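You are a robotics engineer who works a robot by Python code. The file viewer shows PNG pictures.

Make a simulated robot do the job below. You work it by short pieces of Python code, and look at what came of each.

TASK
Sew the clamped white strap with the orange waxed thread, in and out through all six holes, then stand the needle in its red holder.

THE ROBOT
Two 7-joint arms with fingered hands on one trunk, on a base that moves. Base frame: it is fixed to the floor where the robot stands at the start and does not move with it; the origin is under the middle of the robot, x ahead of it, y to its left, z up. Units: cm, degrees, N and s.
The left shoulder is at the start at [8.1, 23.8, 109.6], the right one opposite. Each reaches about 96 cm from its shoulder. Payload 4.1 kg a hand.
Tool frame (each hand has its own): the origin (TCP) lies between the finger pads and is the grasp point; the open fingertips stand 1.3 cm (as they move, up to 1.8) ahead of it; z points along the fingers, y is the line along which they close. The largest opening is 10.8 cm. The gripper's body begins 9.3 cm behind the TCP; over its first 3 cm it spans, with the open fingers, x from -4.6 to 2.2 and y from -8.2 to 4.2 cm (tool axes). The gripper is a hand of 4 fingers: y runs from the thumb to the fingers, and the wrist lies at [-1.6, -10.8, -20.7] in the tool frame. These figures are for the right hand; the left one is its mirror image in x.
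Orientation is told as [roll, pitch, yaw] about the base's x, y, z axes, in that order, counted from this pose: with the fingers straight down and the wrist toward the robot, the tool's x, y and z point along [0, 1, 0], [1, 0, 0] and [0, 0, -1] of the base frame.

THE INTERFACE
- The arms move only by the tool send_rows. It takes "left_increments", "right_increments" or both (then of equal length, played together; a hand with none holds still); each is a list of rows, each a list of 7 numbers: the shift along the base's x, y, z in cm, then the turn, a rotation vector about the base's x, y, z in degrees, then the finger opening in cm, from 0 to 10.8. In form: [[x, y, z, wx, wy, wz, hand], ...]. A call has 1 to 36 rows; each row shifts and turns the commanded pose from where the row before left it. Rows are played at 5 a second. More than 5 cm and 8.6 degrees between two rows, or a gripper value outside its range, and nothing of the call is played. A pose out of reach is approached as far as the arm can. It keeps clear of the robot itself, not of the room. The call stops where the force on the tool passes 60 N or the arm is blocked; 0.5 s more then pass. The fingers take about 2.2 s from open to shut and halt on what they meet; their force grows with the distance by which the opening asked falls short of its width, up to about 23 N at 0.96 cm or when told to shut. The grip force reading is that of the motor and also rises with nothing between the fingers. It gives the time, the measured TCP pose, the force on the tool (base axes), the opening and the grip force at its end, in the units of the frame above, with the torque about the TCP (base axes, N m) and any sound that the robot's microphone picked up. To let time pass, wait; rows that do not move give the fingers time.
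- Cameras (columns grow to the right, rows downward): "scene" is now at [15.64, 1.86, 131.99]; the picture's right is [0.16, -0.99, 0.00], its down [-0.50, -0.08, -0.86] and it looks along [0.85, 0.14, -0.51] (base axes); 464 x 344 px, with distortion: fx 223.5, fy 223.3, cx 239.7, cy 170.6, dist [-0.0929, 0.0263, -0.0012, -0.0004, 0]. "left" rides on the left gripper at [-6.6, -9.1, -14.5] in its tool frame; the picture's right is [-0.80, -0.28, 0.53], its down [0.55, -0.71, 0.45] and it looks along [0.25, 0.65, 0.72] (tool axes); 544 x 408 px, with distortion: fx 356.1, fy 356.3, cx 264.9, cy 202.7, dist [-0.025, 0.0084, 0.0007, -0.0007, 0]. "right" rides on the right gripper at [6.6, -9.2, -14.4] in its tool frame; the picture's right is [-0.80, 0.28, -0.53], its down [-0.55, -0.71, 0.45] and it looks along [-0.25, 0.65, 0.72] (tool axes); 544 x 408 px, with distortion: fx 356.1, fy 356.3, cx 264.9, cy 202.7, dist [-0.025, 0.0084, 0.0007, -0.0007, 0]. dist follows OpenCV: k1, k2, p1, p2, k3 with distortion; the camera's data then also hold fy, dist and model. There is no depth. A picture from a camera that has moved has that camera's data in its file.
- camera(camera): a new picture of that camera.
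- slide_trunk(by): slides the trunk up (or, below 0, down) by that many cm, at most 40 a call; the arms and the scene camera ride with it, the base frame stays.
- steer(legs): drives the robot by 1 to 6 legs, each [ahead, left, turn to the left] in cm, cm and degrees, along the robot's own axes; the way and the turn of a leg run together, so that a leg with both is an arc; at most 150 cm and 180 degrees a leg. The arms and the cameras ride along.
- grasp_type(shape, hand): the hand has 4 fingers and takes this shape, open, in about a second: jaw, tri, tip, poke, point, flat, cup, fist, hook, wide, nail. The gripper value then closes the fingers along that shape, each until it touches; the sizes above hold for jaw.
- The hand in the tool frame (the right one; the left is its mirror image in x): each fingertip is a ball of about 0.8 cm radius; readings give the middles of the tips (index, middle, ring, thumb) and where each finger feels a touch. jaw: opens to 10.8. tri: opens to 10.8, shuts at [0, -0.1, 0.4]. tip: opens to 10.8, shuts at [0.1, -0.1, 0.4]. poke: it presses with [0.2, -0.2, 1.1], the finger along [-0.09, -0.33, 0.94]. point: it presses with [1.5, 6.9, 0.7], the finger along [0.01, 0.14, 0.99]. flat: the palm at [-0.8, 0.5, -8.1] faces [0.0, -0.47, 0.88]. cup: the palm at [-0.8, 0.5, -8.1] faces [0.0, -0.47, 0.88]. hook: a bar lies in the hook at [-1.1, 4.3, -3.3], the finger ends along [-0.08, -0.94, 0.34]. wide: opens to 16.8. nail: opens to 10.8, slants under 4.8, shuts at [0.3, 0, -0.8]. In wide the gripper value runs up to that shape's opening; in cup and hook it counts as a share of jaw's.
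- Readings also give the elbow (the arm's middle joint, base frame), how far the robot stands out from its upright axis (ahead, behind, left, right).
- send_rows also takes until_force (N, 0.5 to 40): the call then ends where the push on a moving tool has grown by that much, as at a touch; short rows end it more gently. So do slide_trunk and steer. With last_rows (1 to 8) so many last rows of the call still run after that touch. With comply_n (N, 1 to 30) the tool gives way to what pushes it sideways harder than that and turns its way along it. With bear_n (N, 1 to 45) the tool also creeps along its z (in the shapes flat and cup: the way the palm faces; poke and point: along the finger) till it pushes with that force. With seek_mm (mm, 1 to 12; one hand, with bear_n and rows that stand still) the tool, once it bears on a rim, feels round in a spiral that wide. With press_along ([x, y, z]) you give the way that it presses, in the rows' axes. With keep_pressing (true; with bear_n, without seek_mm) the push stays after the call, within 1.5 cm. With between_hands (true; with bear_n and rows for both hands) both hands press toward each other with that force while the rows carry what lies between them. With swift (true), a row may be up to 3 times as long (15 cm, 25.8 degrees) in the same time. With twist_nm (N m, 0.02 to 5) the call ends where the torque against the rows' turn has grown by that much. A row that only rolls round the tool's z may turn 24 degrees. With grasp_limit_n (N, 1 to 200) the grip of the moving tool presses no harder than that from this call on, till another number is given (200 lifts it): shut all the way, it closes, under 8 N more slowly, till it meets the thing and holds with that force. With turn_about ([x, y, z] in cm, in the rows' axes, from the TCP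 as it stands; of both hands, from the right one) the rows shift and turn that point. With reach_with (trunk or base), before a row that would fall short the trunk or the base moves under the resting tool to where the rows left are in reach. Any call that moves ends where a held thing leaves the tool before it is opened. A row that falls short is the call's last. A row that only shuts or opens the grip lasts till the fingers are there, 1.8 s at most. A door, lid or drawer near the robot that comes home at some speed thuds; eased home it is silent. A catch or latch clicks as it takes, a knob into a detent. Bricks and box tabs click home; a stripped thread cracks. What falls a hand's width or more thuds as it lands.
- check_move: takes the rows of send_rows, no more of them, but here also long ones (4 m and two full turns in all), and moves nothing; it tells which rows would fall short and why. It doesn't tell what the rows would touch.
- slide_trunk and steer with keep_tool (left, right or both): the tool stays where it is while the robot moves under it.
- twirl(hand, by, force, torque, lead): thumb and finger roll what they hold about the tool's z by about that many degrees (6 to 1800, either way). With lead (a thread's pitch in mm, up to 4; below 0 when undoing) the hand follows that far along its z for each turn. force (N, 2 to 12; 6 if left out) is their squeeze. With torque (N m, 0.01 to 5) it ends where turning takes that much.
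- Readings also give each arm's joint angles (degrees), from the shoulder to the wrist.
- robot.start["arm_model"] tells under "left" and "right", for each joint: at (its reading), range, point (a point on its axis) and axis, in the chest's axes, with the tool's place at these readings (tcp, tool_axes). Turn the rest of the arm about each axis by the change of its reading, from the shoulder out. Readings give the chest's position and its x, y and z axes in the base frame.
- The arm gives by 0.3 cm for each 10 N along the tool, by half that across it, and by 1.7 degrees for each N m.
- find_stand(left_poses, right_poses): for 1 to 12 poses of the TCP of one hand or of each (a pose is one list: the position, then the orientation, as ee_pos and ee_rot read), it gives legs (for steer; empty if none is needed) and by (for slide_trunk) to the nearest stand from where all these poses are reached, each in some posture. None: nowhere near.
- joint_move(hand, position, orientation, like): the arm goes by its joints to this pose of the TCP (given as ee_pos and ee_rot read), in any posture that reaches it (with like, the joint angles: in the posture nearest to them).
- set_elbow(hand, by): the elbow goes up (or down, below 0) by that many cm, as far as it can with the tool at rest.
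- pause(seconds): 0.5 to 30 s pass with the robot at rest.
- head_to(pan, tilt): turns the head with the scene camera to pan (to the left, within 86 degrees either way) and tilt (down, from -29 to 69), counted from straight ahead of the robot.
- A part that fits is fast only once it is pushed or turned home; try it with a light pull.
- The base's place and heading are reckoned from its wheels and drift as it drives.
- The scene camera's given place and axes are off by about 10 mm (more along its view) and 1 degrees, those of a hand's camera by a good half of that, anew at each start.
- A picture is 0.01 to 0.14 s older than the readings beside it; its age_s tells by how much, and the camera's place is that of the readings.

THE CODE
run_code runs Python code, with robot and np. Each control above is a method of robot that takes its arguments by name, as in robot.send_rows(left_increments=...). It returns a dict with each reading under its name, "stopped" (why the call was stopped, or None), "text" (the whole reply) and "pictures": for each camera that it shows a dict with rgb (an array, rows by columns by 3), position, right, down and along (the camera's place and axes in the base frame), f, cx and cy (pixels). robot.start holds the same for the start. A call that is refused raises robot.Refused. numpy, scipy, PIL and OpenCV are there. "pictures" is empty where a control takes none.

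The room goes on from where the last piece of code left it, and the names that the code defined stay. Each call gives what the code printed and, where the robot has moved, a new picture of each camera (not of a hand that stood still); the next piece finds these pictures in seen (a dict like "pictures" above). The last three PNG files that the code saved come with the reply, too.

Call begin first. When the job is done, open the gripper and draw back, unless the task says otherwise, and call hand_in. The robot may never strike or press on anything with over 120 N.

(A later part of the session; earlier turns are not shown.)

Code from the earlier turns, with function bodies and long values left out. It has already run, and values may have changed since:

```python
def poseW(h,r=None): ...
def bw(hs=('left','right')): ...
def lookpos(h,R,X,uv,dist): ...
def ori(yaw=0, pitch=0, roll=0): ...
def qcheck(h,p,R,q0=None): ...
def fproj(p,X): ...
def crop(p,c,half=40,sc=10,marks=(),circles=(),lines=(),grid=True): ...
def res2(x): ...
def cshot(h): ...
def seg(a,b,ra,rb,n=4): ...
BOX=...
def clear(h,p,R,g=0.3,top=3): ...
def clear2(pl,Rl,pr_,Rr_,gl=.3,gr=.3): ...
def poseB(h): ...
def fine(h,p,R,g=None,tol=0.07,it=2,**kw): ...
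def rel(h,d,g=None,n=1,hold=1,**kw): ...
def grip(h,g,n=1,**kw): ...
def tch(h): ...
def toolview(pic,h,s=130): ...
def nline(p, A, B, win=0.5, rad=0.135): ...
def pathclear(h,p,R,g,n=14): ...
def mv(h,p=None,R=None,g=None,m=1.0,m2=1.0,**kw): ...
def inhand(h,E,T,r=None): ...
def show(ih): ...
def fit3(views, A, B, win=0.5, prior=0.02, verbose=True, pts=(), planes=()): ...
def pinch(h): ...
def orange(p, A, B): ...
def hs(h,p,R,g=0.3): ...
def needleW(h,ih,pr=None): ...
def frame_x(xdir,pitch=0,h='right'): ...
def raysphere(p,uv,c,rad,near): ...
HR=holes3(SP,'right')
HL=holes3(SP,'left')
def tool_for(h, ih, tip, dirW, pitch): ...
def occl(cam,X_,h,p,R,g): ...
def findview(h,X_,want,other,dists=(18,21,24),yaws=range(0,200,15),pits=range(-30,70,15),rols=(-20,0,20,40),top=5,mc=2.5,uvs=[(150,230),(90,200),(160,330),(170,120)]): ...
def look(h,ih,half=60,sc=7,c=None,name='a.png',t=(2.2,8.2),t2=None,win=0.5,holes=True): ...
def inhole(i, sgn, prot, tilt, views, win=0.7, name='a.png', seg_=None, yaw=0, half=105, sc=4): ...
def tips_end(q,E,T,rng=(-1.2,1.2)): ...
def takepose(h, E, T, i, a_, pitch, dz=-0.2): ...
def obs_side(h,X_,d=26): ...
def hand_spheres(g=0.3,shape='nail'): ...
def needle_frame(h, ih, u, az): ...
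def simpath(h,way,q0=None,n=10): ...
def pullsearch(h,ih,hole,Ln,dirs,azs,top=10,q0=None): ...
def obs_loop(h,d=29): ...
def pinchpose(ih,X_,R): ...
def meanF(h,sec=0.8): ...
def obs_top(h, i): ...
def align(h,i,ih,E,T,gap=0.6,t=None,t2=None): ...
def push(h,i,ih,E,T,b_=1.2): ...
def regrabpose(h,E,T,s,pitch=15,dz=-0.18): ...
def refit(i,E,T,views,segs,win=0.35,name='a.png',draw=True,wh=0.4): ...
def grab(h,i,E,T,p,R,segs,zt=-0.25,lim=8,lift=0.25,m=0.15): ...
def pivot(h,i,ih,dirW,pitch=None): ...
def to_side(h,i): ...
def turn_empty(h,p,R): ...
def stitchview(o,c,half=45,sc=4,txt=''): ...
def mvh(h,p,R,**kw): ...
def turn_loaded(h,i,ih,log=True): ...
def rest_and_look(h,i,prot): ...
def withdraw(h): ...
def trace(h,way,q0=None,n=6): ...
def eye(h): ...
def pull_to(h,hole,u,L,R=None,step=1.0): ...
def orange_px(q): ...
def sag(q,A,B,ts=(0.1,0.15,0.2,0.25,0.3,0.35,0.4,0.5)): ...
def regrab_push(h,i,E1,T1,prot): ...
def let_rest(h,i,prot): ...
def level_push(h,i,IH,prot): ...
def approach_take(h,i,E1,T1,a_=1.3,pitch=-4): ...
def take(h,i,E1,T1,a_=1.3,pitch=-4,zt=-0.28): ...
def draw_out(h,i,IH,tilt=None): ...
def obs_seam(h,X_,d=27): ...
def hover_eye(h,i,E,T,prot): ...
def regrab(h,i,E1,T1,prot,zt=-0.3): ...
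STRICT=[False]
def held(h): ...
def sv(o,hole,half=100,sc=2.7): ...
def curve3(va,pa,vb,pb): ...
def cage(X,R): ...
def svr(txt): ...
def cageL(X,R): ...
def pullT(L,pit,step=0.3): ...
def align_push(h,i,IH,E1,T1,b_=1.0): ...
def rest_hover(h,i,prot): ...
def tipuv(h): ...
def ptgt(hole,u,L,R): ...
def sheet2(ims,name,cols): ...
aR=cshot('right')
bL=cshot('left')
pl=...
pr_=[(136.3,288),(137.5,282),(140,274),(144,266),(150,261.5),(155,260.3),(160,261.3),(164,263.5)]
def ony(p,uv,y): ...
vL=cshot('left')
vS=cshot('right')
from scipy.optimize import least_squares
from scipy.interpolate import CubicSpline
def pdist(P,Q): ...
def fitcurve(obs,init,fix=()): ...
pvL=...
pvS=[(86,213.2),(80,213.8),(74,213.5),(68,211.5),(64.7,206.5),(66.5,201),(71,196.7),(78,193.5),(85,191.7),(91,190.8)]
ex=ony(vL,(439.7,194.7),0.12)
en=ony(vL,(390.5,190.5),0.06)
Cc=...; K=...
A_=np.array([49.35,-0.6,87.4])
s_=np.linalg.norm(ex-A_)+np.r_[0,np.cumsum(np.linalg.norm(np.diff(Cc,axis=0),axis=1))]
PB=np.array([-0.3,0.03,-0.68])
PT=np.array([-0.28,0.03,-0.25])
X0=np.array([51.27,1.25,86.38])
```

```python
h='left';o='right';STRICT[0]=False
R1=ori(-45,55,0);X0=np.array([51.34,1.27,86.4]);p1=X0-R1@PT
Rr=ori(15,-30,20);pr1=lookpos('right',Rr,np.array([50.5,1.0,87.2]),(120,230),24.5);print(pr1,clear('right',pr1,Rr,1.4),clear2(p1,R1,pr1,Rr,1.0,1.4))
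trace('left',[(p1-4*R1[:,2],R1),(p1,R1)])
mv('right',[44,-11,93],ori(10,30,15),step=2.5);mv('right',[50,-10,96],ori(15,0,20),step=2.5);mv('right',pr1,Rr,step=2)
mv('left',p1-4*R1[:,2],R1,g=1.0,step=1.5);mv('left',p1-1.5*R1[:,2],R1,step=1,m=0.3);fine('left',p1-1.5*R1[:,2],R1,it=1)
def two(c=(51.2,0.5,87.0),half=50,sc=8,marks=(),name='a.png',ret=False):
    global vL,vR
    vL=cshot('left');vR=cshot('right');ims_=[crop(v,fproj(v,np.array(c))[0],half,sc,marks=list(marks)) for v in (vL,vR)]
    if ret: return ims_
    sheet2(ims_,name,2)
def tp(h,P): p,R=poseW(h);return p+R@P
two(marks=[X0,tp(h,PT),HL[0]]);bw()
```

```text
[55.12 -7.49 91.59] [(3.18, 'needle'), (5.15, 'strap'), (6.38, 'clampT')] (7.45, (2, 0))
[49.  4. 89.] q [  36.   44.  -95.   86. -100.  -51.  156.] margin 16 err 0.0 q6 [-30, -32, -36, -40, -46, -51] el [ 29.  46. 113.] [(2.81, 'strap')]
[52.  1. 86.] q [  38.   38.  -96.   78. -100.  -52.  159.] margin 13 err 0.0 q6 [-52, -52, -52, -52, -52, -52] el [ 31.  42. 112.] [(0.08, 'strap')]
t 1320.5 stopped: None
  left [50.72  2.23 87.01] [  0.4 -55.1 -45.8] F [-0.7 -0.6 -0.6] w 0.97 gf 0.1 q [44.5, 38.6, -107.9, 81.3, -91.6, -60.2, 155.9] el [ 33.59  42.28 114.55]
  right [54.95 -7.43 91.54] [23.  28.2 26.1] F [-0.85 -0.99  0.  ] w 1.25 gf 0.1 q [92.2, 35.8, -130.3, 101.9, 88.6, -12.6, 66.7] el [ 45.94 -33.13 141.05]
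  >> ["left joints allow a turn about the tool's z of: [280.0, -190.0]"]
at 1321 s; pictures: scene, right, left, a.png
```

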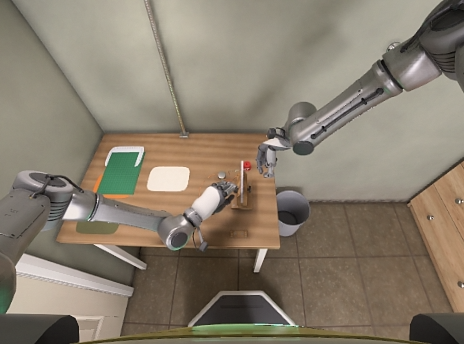

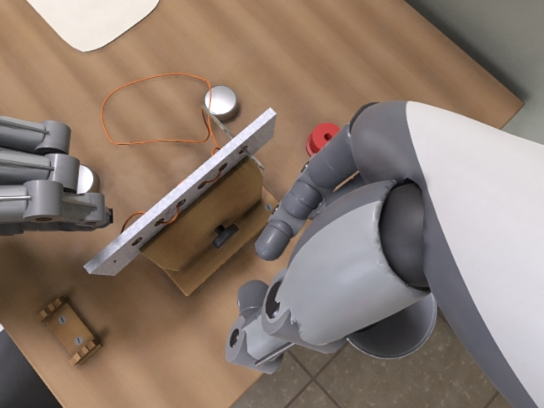

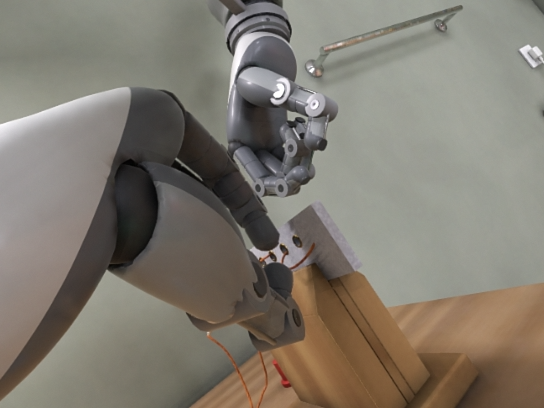

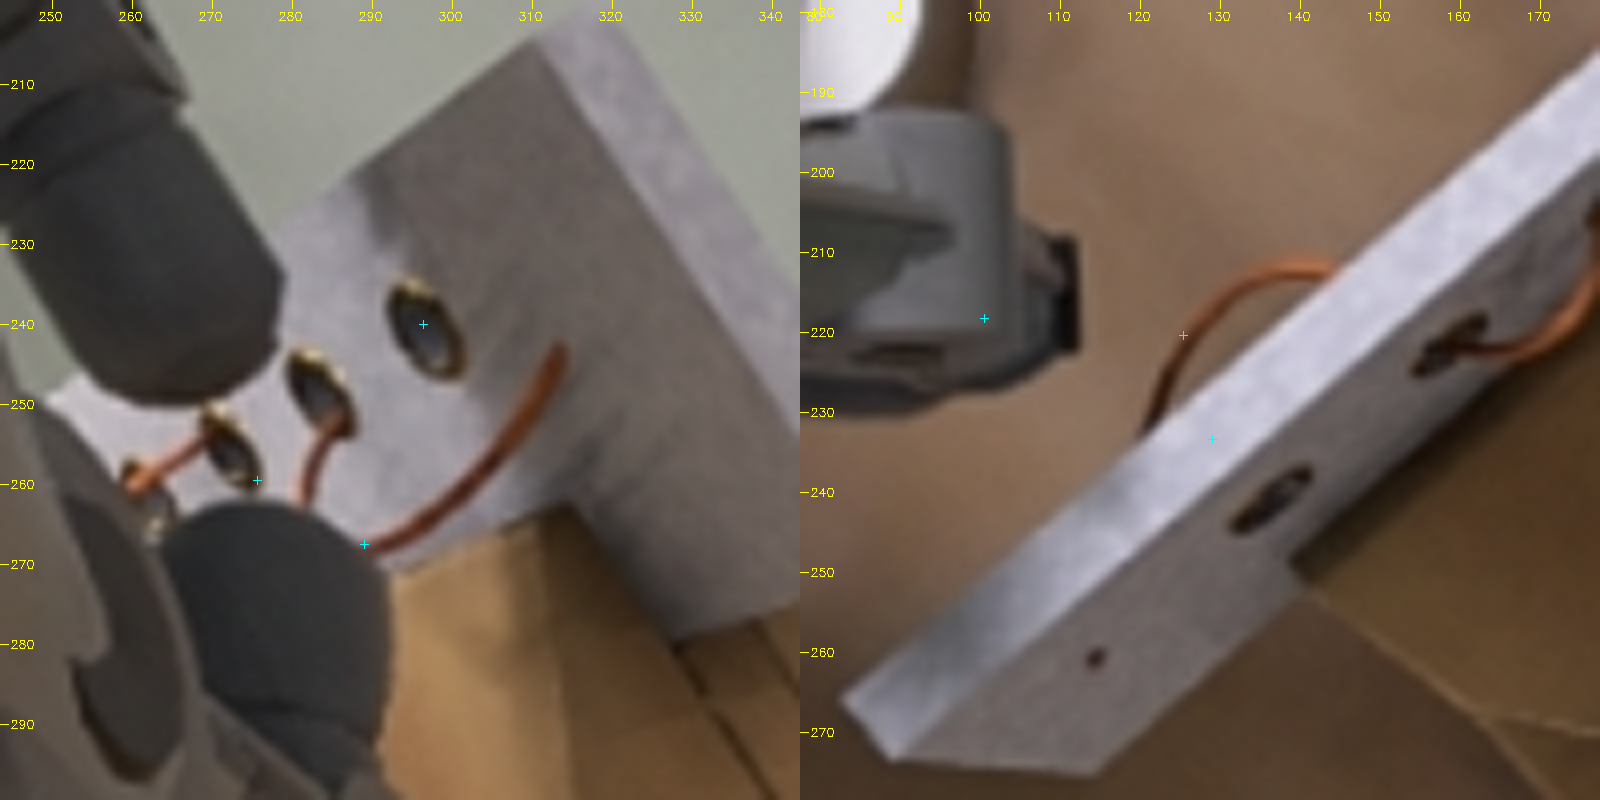

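```python
r=mv('left',p1,R1,step=0.4,m=-0.2,until_force=2.5);print(r['stopped']);tch(h)
two(marks=[X0,tp(h,PT),HL[0]]);print(tp(h,PT)-X0)
```

```text
None
left tips [-0.3, 1.28, -0.7] [-0.09, -1.24, -0.88] touch None w 0.97 gf 0.1 F [-0.09 -0.59  0.  ] mean None
[ 0.02 -0.05  0.21]
at 1322 s; pictures: scene, left, a.png
```

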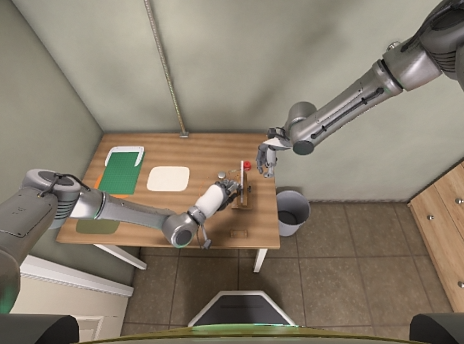

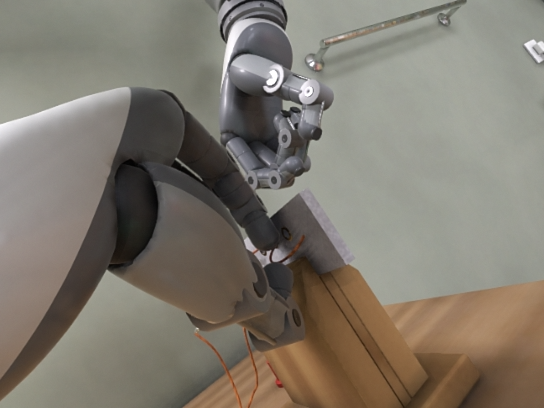

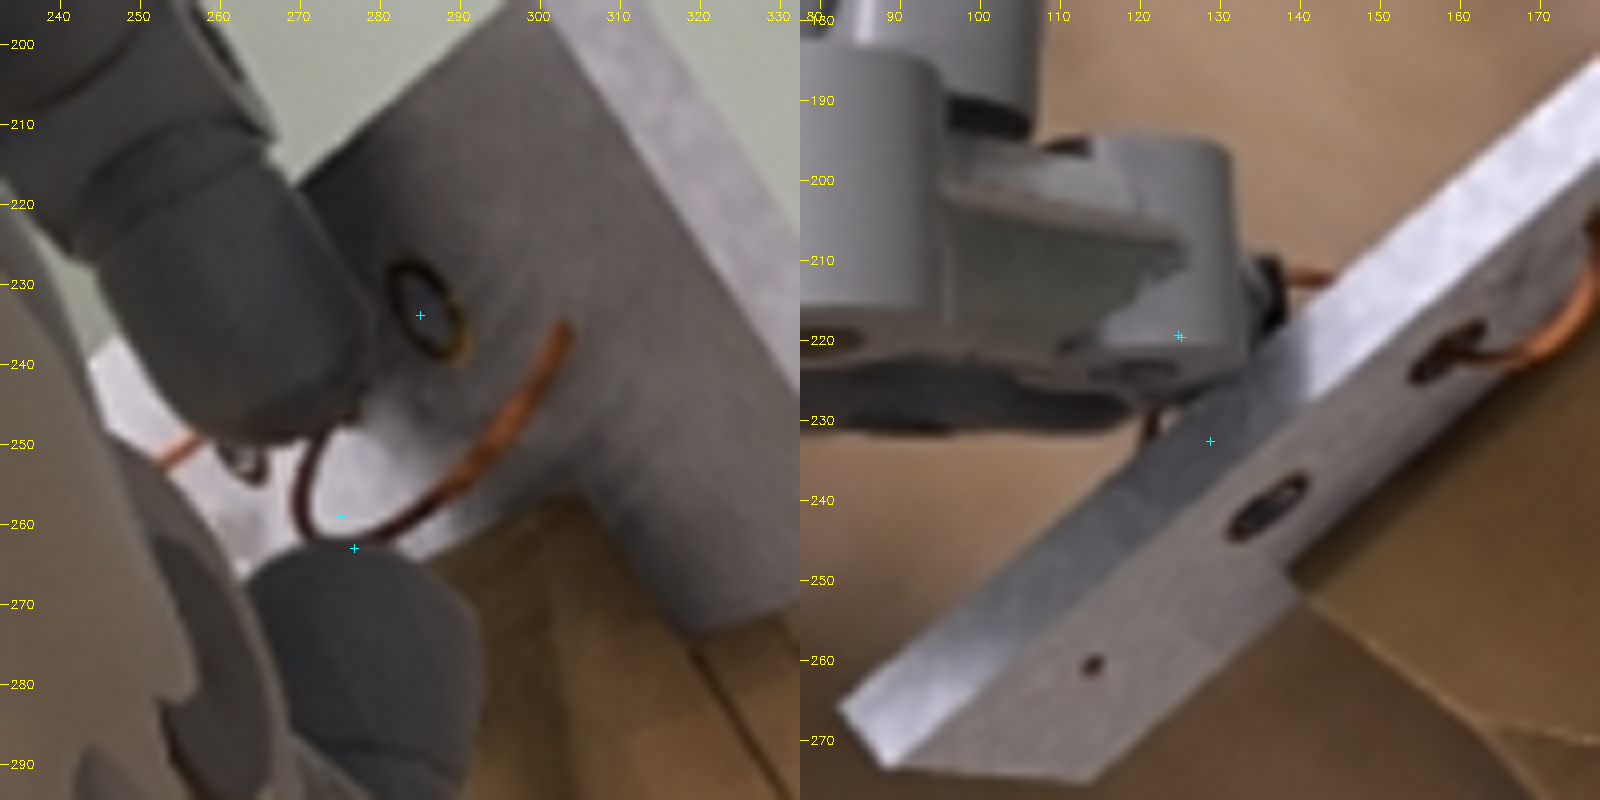

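```python
r=rel(h,[0,0,-0.2],until_force=2.5);print(r['stopped'],tp(h,PT)-X0)
grip(h,0,3,grasp_limit_n=5);tch(h)
two(marks=[tp(h,PT),HL[0]])
```

```text
None [ 0.09  0.04 -0.01]
left tips [-0.3, 0.57, -0.57] [-0.23, -0.55, -0.75] touch None w 0.01 gf 5.6 F [-0.38  0.16  0.  ] mean [-0.04 -0.21 -0.02]
at 1324 s; pictures: scene, left, a.png
```

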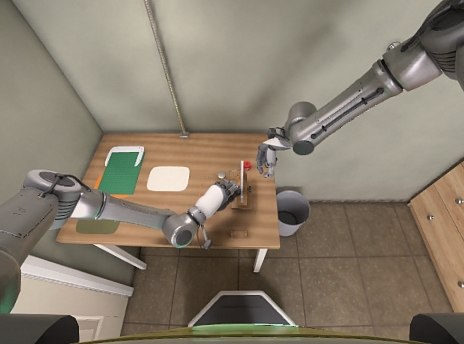

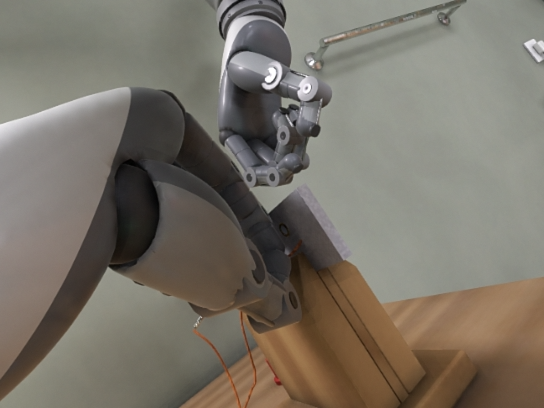

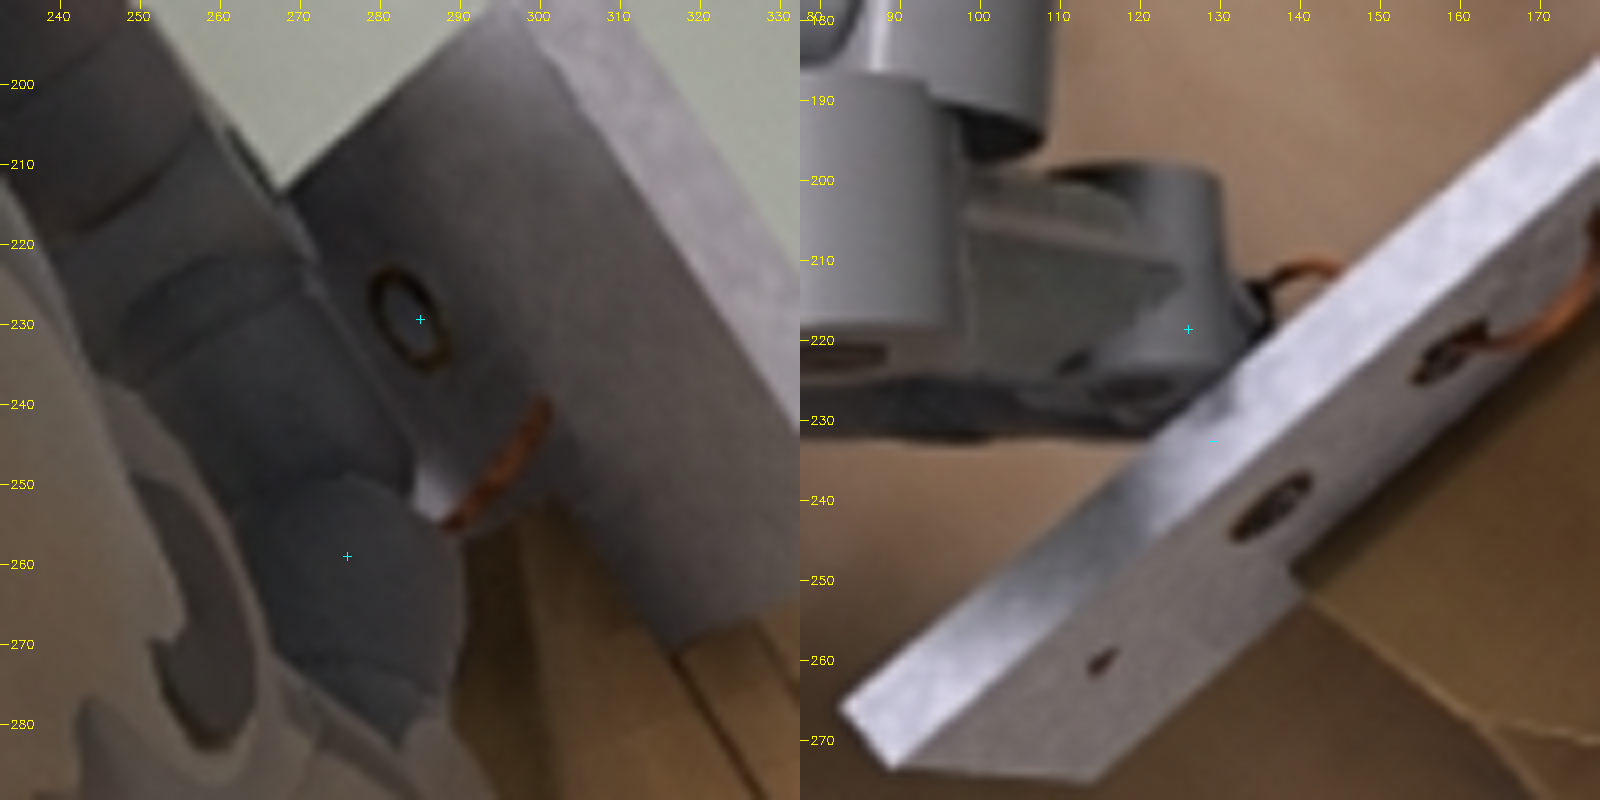

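```python
def goP(h,X,R=None,P=None,step=0.3,astep=3,uf=2.5,m=-0.3):
    P=PT if P is None else P;R=poseW(h)[1] if R is None else R
    r=mv(h,np.array(X,float)-R@P,R,step=step,astep=astep,m=m,until_force=uf)
    print('stop',r['stopped'],'at',tp(h,P),'|A| %.2f'%np.linalg.norm(tp(h,P)-A_));return r
goP(h,[51.2,1.55,87.35],R1);tch(h)
two(marks=[tp(h,PT),HL[0]])
```

```text
stop None at [51.16  1.55 87.34] |A| 2.81
left tips [-0.35, 0.57, -0.69] [-0.36, -0.59, -0.82] touch None w 0.01 gf 4.6 F [ 0.   0.  -0.1] mean None
at 1325 s; pictures: scene, left, a.png
```

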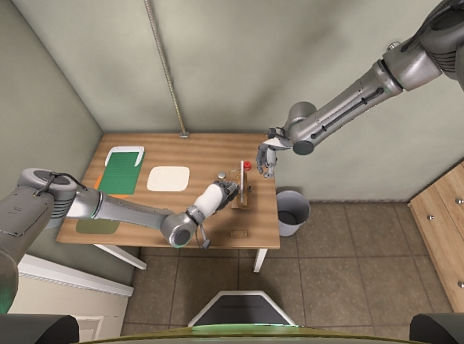

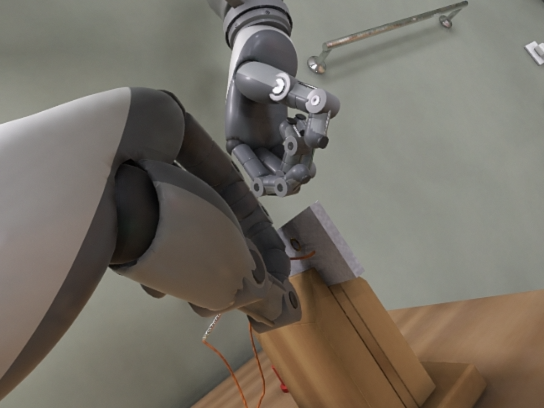

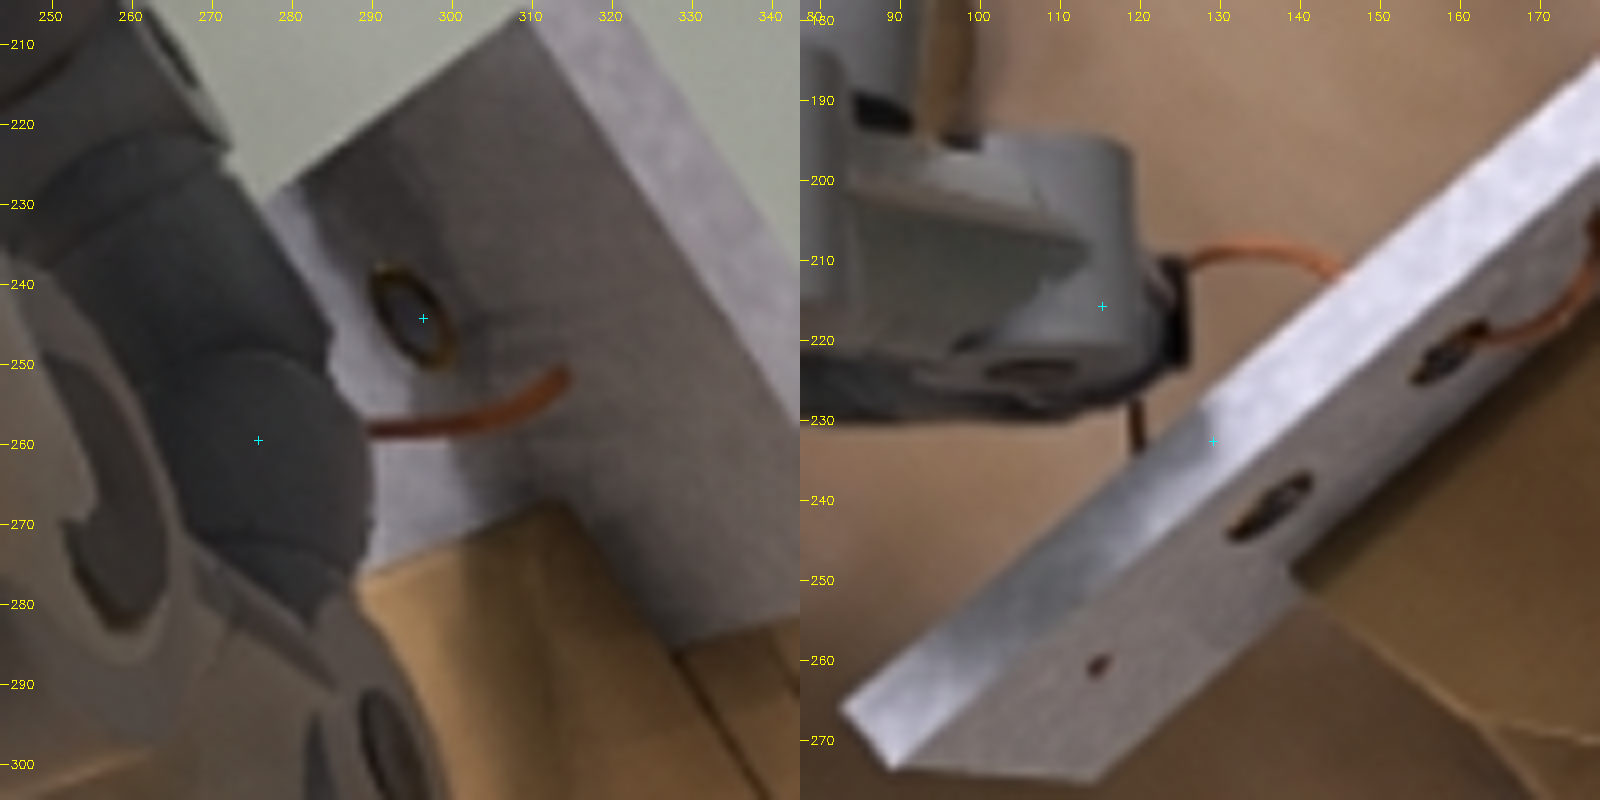

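```python
print(ony(vL,(314,251.3),0.12),ony(vL,(295,244),0.09))
ims=[]
goP(h,[51.15,1.65,87.4],ori(-22,50,0));ims+=two(marks=[tp(h,PT),HL[0]],ret=True,half=45,sc=6)
goP(h,[51.1,1.7,87.45],ori(0,45,0));ims+=two(marks=[tp(h,PT),HL[0]],ret=True,half=45,sc=6);tch(h)
sheet2(ims,'a.png',2)
```

```text
[49.99  0.12 86.68] [51.22  0.09 87.45]
stop None at [51.1   1.5  87.35] |A| 2.74
stop None at [51.05  1.77 87.51] |A| 2.92
left tips [-0.35, 0.57, -0.69] [-0.36, -0.59, -0.82] touch None w 0.01 gf 5.0 F [ 0.28 -0.14  0.  ] mean None
at 1329 s; pictures: scene, left, a.png
```

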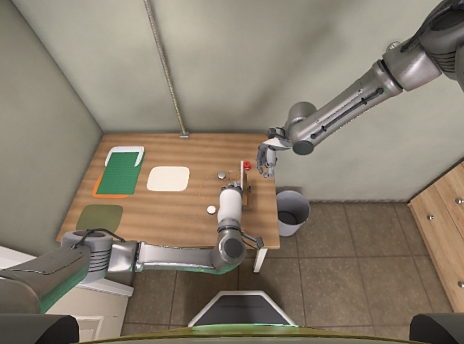

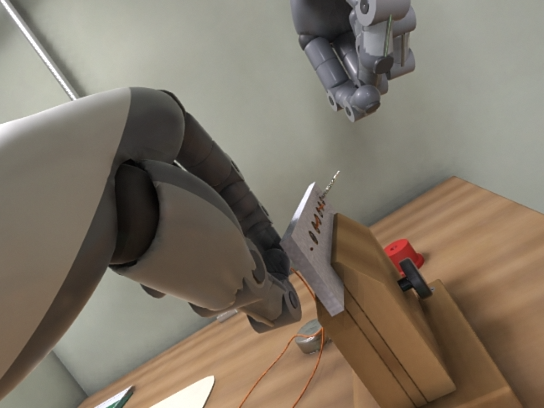

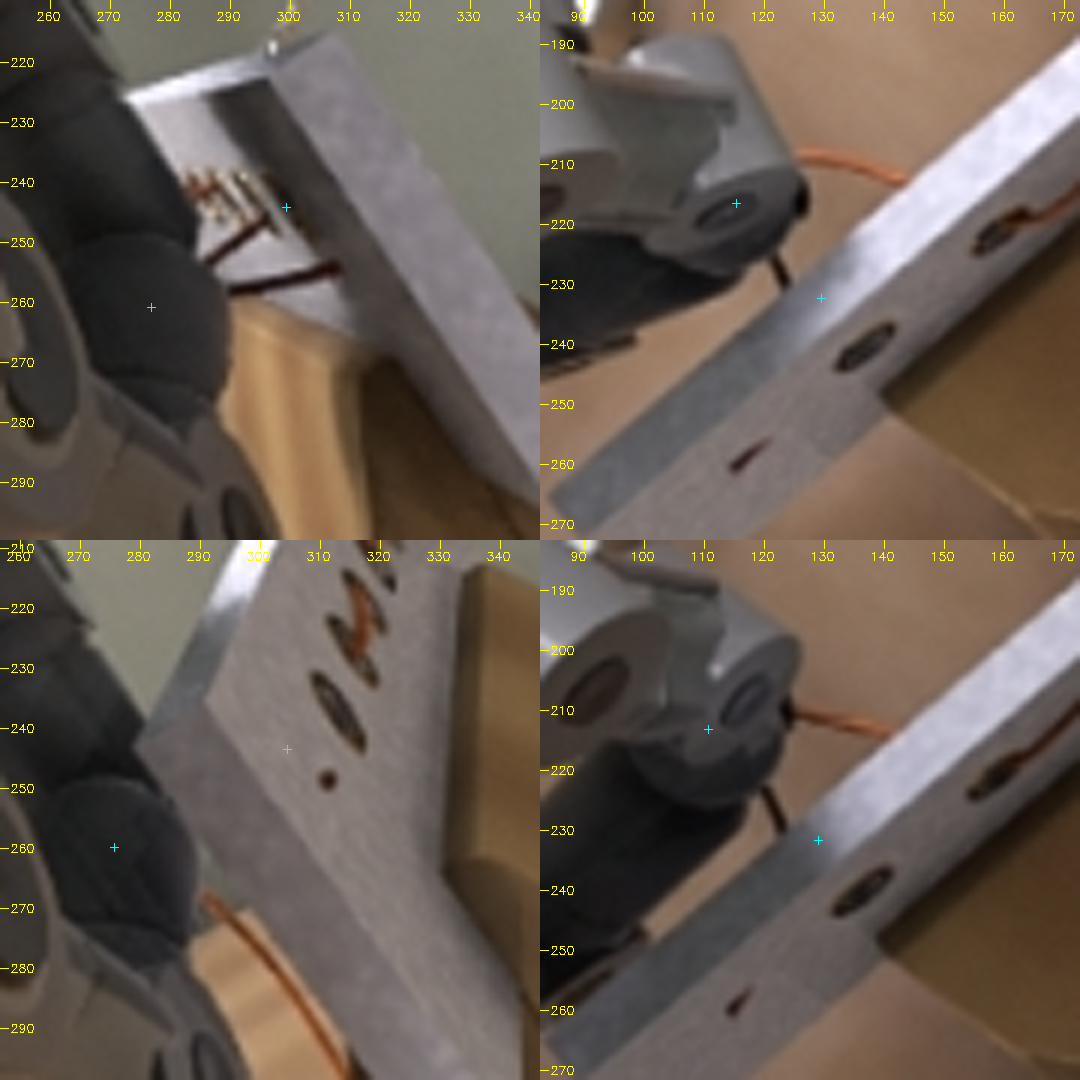

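```python
goP(h,[51.2,1.6,87.45],ori(-27,50,0));tch(h)
two(marks=[tp(h,PT),HL[0]],half=35,sc=12);print(vL['position'],vR['position'])
```

```text
stop None at [51.31  1.66 87.48] |A| 3.00
left tips [-0.35, 0.57, -0.69] [-0.36, -0.59, -0.82] touch None w 0.01 gf 5.0 F [-0.21 -0.07  1.5 ] mean None
[33.53  4.32 89.55] [ 54.56  -7.69 109.77]
at 1332 s; pictures: scene, left, a.png
```

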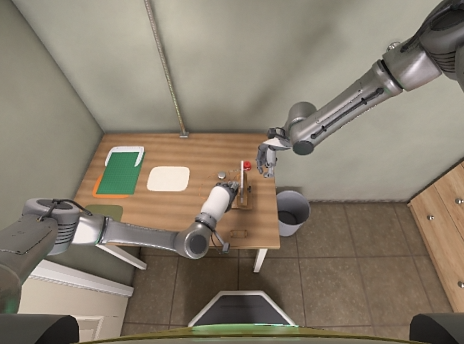

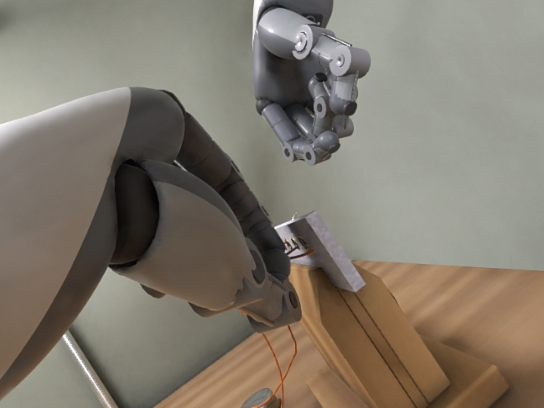

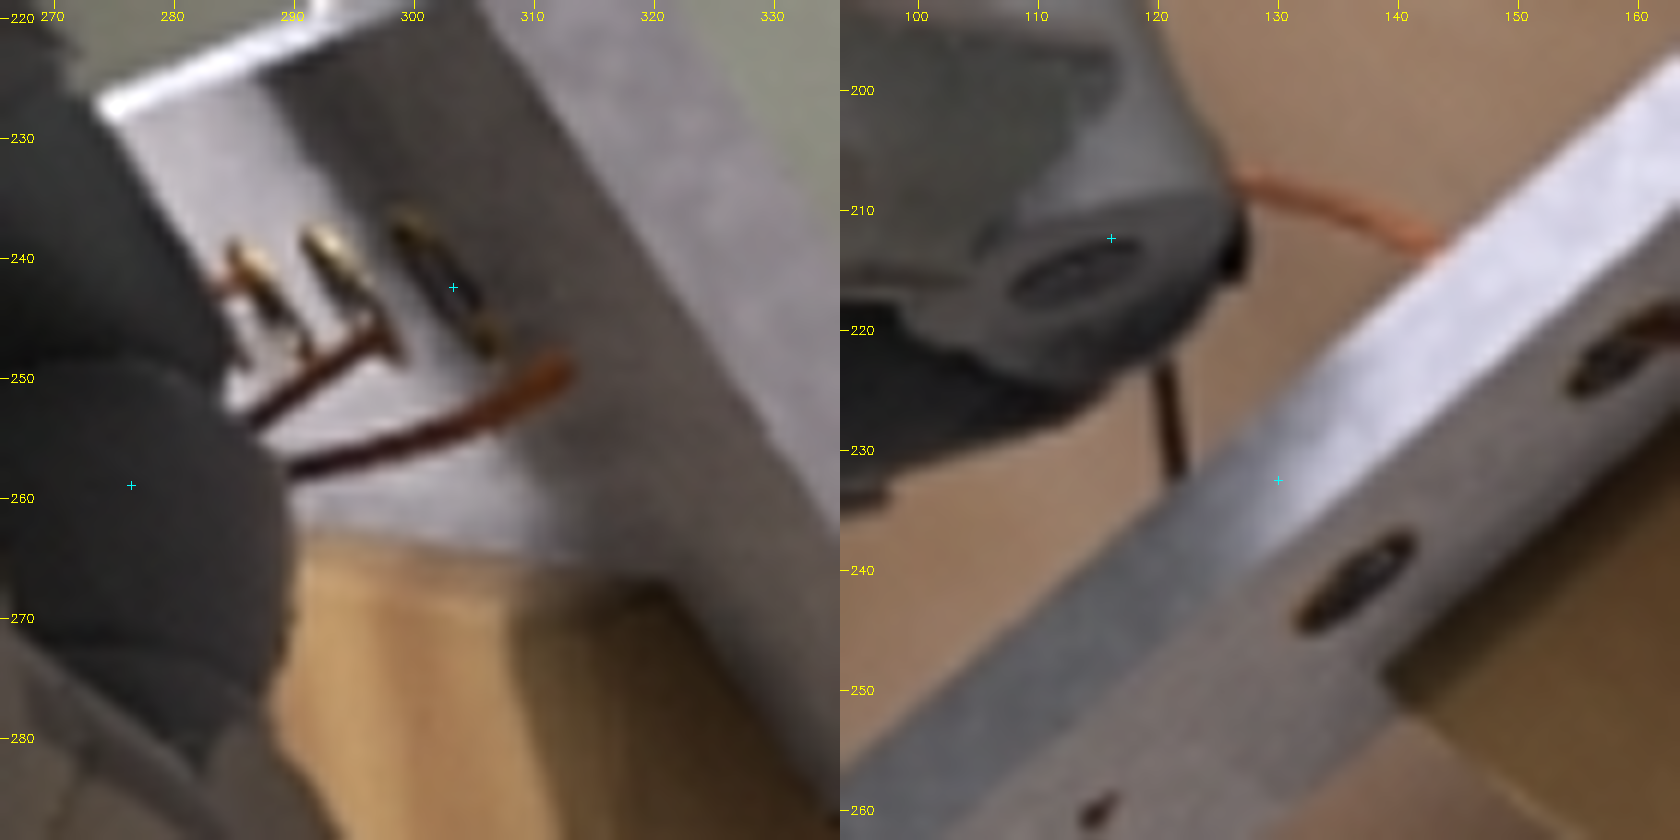

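```python
def shifted(v,duv):
    w=dict(v);w['cx']=v['cx']+duv[0];w['cy']=v['cy']+duv[1];return w
vLs=shifted(vL,np.array([302.6,242.3])-fproj(vL,HL[0])[0]);vRs=shifted(vR,np.array([136.5,241])-fproj(vR,HR[0])[0])
print(fproj(vLs,HL[0])[0],fproj(vLs,HL[1])[0],fproj(vRs,HR[0])[0],fproj(vRs,A_)[0])
C=curve3(vRs,[(120.3,223),(121,227.5),(121.7,232)],vLs,[(286,258.8),(290,258),(300,255.5),(307,252.7),(312.5,249.5)])
print('exit',ony(vLs,(312.5,249.5),0.12))
p,R=poseW(h);print((C-p)@R)
```

```text
[302.6 242.3] [294.65 243.1 ] [136.5 241. ] [114.43 260.96]
(120.3, 223) [51.07  1.1  87.15] [0.0, 0.0]
(121, 227.5) [50.91  0.88 87.07] [0.0, 0.0]
(121.7, 232) [50.74  0.65 86.99] [0.0, 0.0]
exit [50.12  0.12 86.97]
[[-0.88 -0.21 -0.  ]
 [-1.16 -0.29  0.02]
 [-1.44 -0.38  0.04]]
at 1332 s; pictures: none, as the robot has not moved
```

```python
dT=np.array([-0.95,-0.29,0.06]);PT2=np.array([-0.3,-0.04,-0.04])
R2=ori(-12,50,-15);print(R2@dT,qcheck(h,np.array([51.5,1.5,87.4]),R2),clear(h,np.array([51.45,1.5,87.45])-R2@PT2,R2,0.1))
goP(h,[51.45,1.5,87.45],R2,P=PT2);tch(h)
two(marks=[tp(h,PT2),HL[0]],half=35,sc=12);print(vL['position'])
```

```text
[-0.34 -0.93 -0.01] (array([ 13.,  27., -70.,  86., -82., -55., 132.]), np.float64(0.0), 40, array([ 17.04,  37.95, 102.  ])) [(0.78, 'strap'), (0.83, 'clampT'), (1.32, 'clampM')]
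stop None at [51.46  1.43 87.45] |A| 2.93
left tips [-0.35, 0.57, -0.69] [-0.36, -0.59, -0.82] touch None w 0.01 gf 4.5 F [-0.41 -0.04  0.4 ] mean None
[33.65  0.15 91.09]
at 1334 s; pictures: scene, left, a.png
```

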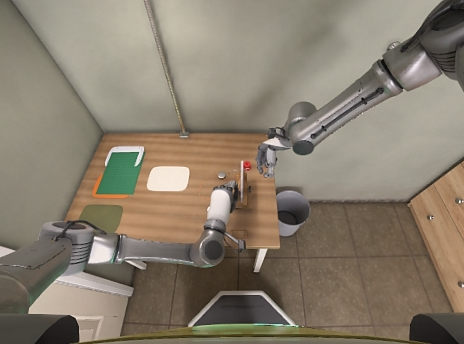

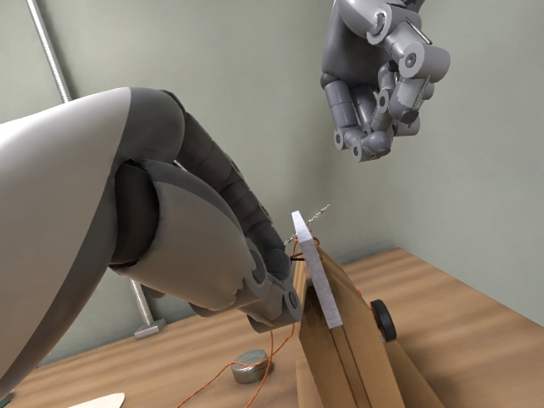

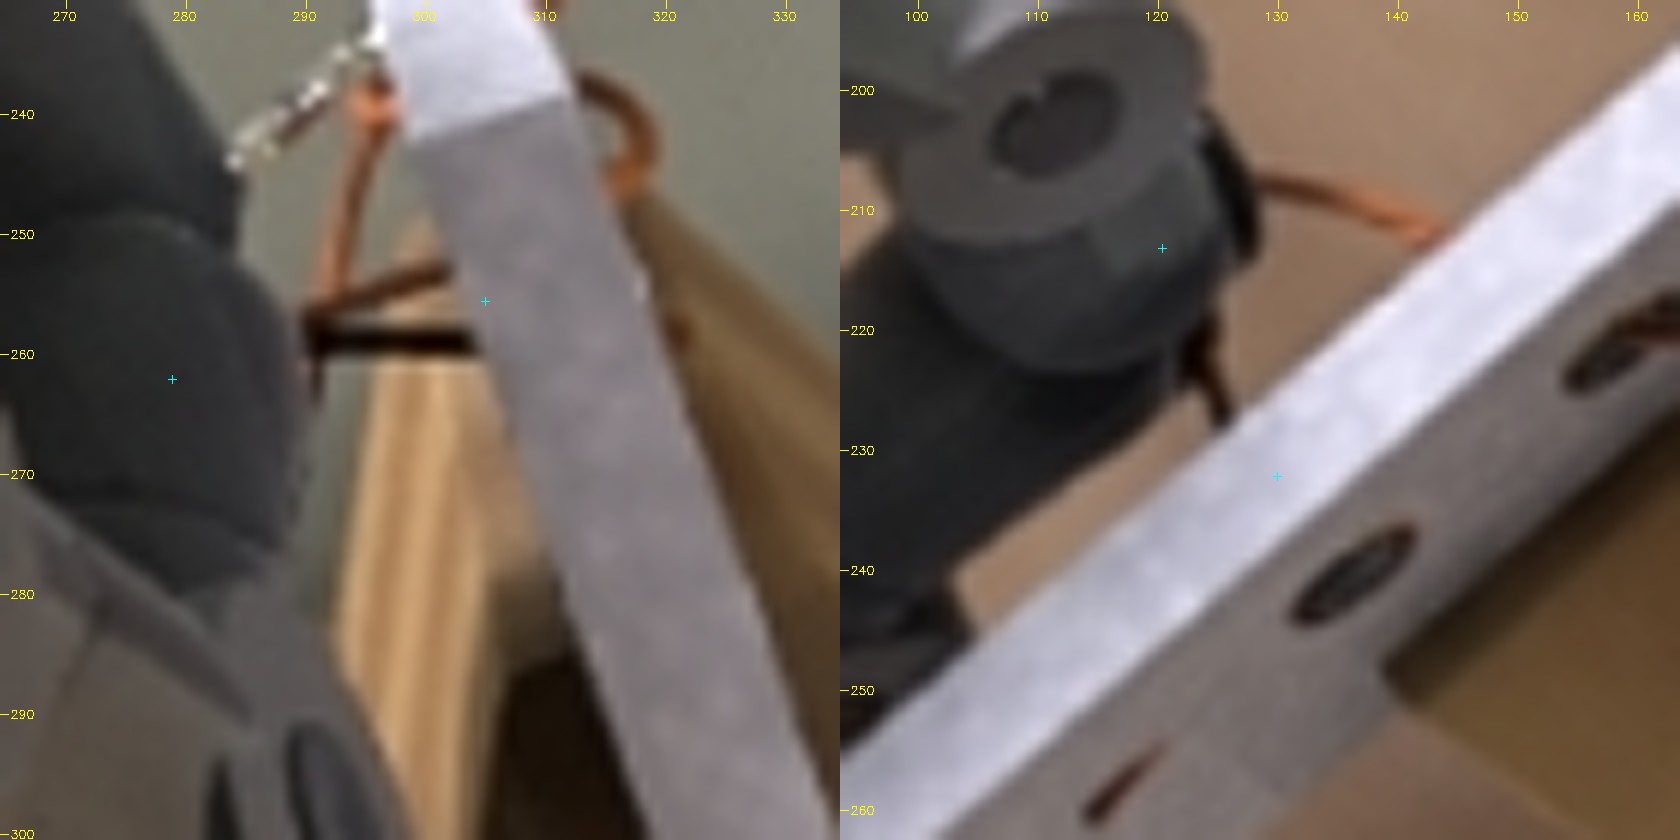

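```python
vRs=shifted(vR,np.array([136.5,240.6])-fproj(vR,HR[0])[0])
C=curve3(vRs,[(123.2,221),(125.6,227.3)],vL,[(286,258.8),(292,258.8),(304,259.2)])
dd=C[1]-C[0];print('at face',C[1]+dd*(0.1-C[1][1])/dd[1],dd/np.linalg.norm(dd))
ims=[]
goP(h,[51.6,1.35,87.62],ori(-12,50,-19),P=PT2);ims+=two(marks=[tp(h,PT2),HL[0]],half=35,sc=8,ret=True)
goP(h,[51.5,1.05,87.6],ori(-12,50,-19),P=PT2);ims+=two(marks=[tp(h,PT2),HL[0]],half=35,sc=8,ret=True);tch(h)
sheet2(ims,'a.png',2)
```

```text
(123.2, 221) [51.32  0.93 87.49] [0.0, 0.0]
(125.6, 227.3) [51.16  0.55 87.38] [0.0, 0.0]
at face [50.97  0.1  87.26] [-0.38 -0.89 -0.25]
stop None at [51.56  1.33 87.52] |A| 2.94
stop None at [51.34  0.99 87.63] |A| 2.56
left tips [-0.35, 0.57, -0.69] [-0.36, -0.59, -0.82] touch None w 0.01 gf 4.7 F [-1.   -1.27  0.6 ] mean None
at 1335 s; pictures: scene, left, a.png
```

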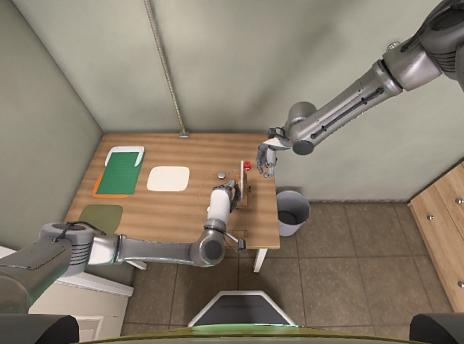

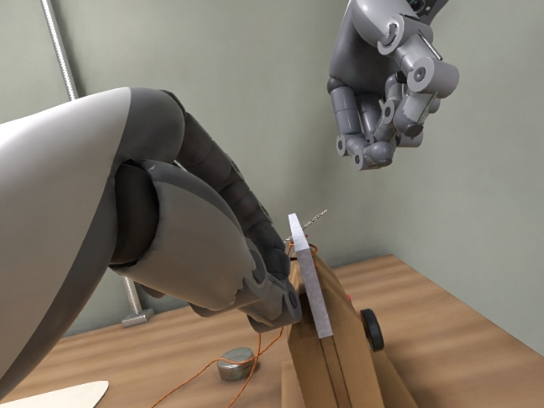

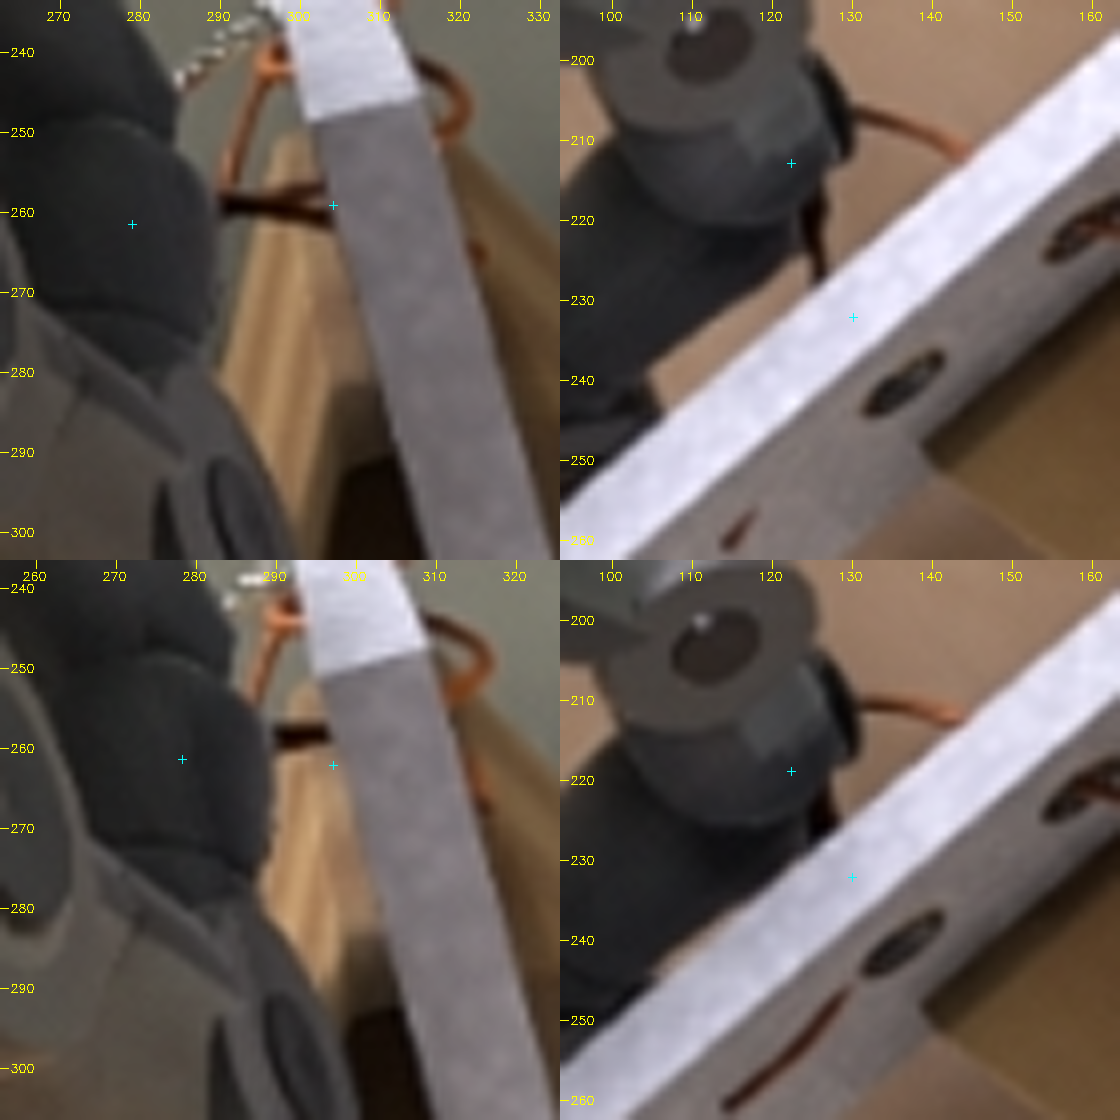

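```python
ims=[]
goP(h,[51.4,0.9,87.5],ori(-4,50,-16),P=PT2);ims+=two(marks=[tp(h,PT2),HL[0]],half=35,sc=8,ret=True);tch(h)
goP(h,[51.35,0.72,87.48],ori(0,50,-14),P=PT2);ims+=two(marks=[tp(h,PT2),HL[0]],half=35,sc=8,ret=True);tch(h)
sheet2(ims,'a.png',2)
```

```text
Traceback (most recent call last):
  File "code233", line 2, in <module>
    goP(h,[51.4,0.9,87.5],ori(-4,50,-16),P=PT2);ims+=two(marks=[tp(h,PT2),HL[0]],half=35,sc=8,ret=True);tch(h)
    ~~~^^^^^^^^^^^^^^^^^^^^^^^^^^^^^^^^^^^^^^^^
  File "code227", line 3, in goP
    r=mv(h,np.array(X,float)-R@P,R,step=step,astep=astep,m=m,until_force=uf)
  File "code34", line 15, in mv
    e,c=pathclear(h,p,R,max(G[h],g or 0));assert e[0]>=m and c>=m2,('clearance',e,c)
                                                 ^^^^^^^^^^^^^^^^^
AssertionError: ('clearance', (-0.31, 'strap'), 7.84)
at 1335 s; pictures: none, as the robot has not moved
```

```python
ims=[]
r=rel(h,[0.1,-0.25,-0.12],n=2,until_force=2.0);print(r['stopped'],tp(h,PT2));ims+=two(marks=[tp(h,PT2),HL[0]],half=35,sc=11,ret=True);tch(h)
sheet2(ims,'a.png',2)
```

```text
None [51.62  0.79 87.5 ]
left tips [-0.35, 0.57, -0.69] [-0.36, -0.59, -0.82] touch None w 0.01 gf 5.5 F [-0.42  0.57  0.3 ] mean None
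at 1336 s; pictures: scene, a.png
```

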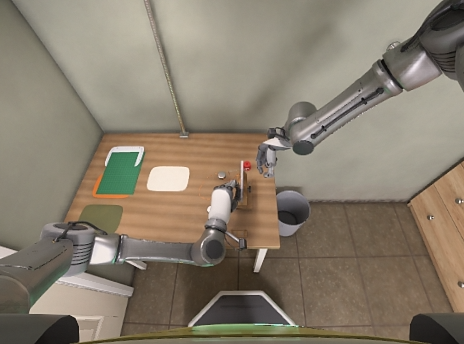

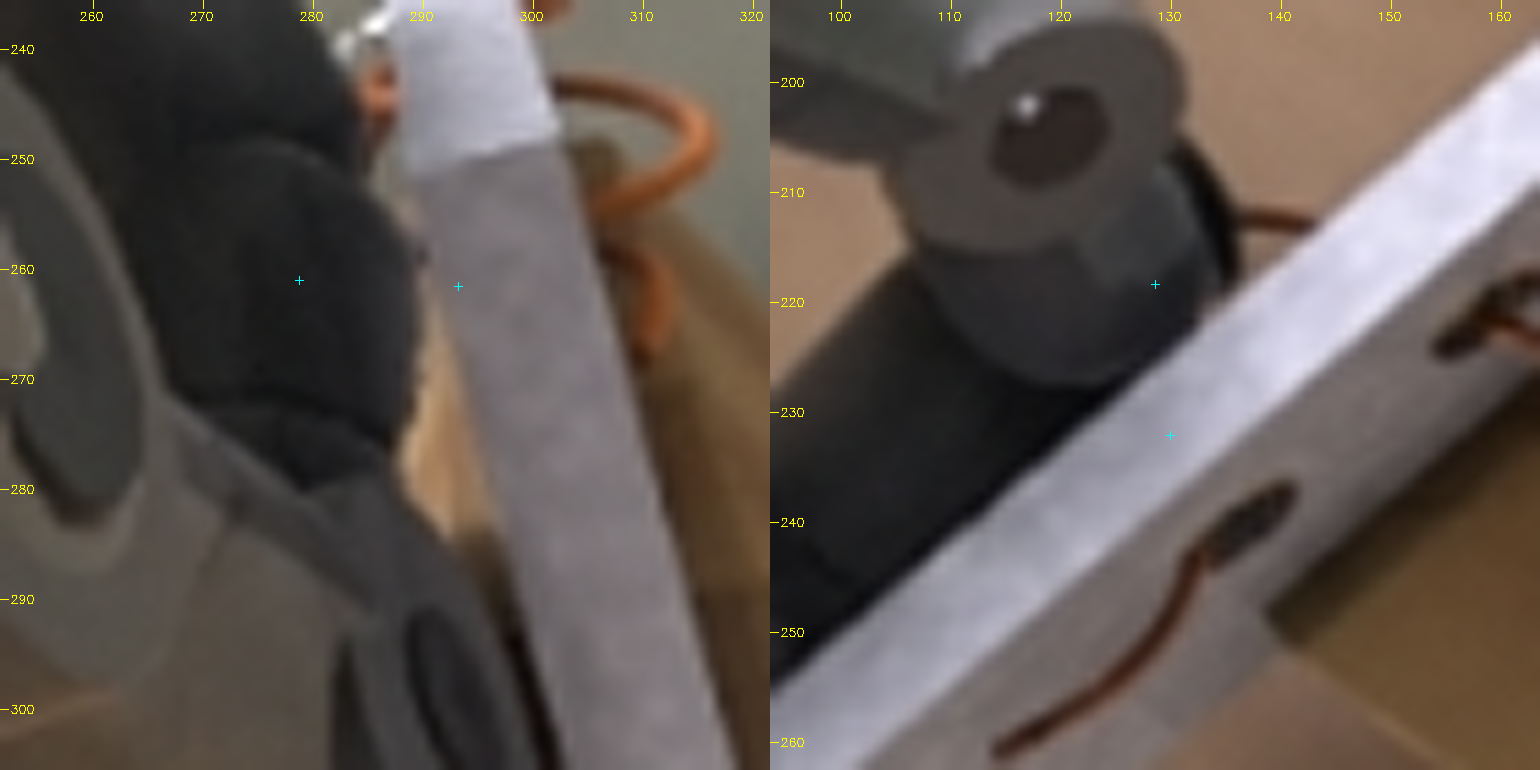

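```python
ims=[]
r=rel(h,[-0.25,0.0,-0.08],n=2,until_force=2.0);print(r['stopped'],tp(h,PT2));ims+=two(marks=[tp(h,PT2),HL[0]],half=30,sc=9,ret=True);tch(h)
r=rel(h,[-0.25,0.0,0],n=2,until_force=2.0);print(r['stopped'],tp(h,PT2));ims+=two(marks=[tp(h,PT2),HL[0]],half=30,sc=9,ret=True);tch(h)
sheet2(ims,'a.png',2)
```

```text
None [51.42  0.72 87.53]
left tips [-0.35, 0.57, -0.69] [-0.36, -0.59, -0.82] touch None w 0.01 gf 5.0 F [ 0.56 -0.29 -0.8 ] mean None
None [51.16  0.81 87.38]
left tips [-0.35, 0.57, -0.69] [-0.36, -0.59, -0.82] touch None w 0.01 gf 5.7 F [-0.65 -0.31  0.4 ] mean None
at 1338 s; pictures: scene, left, a.png
```

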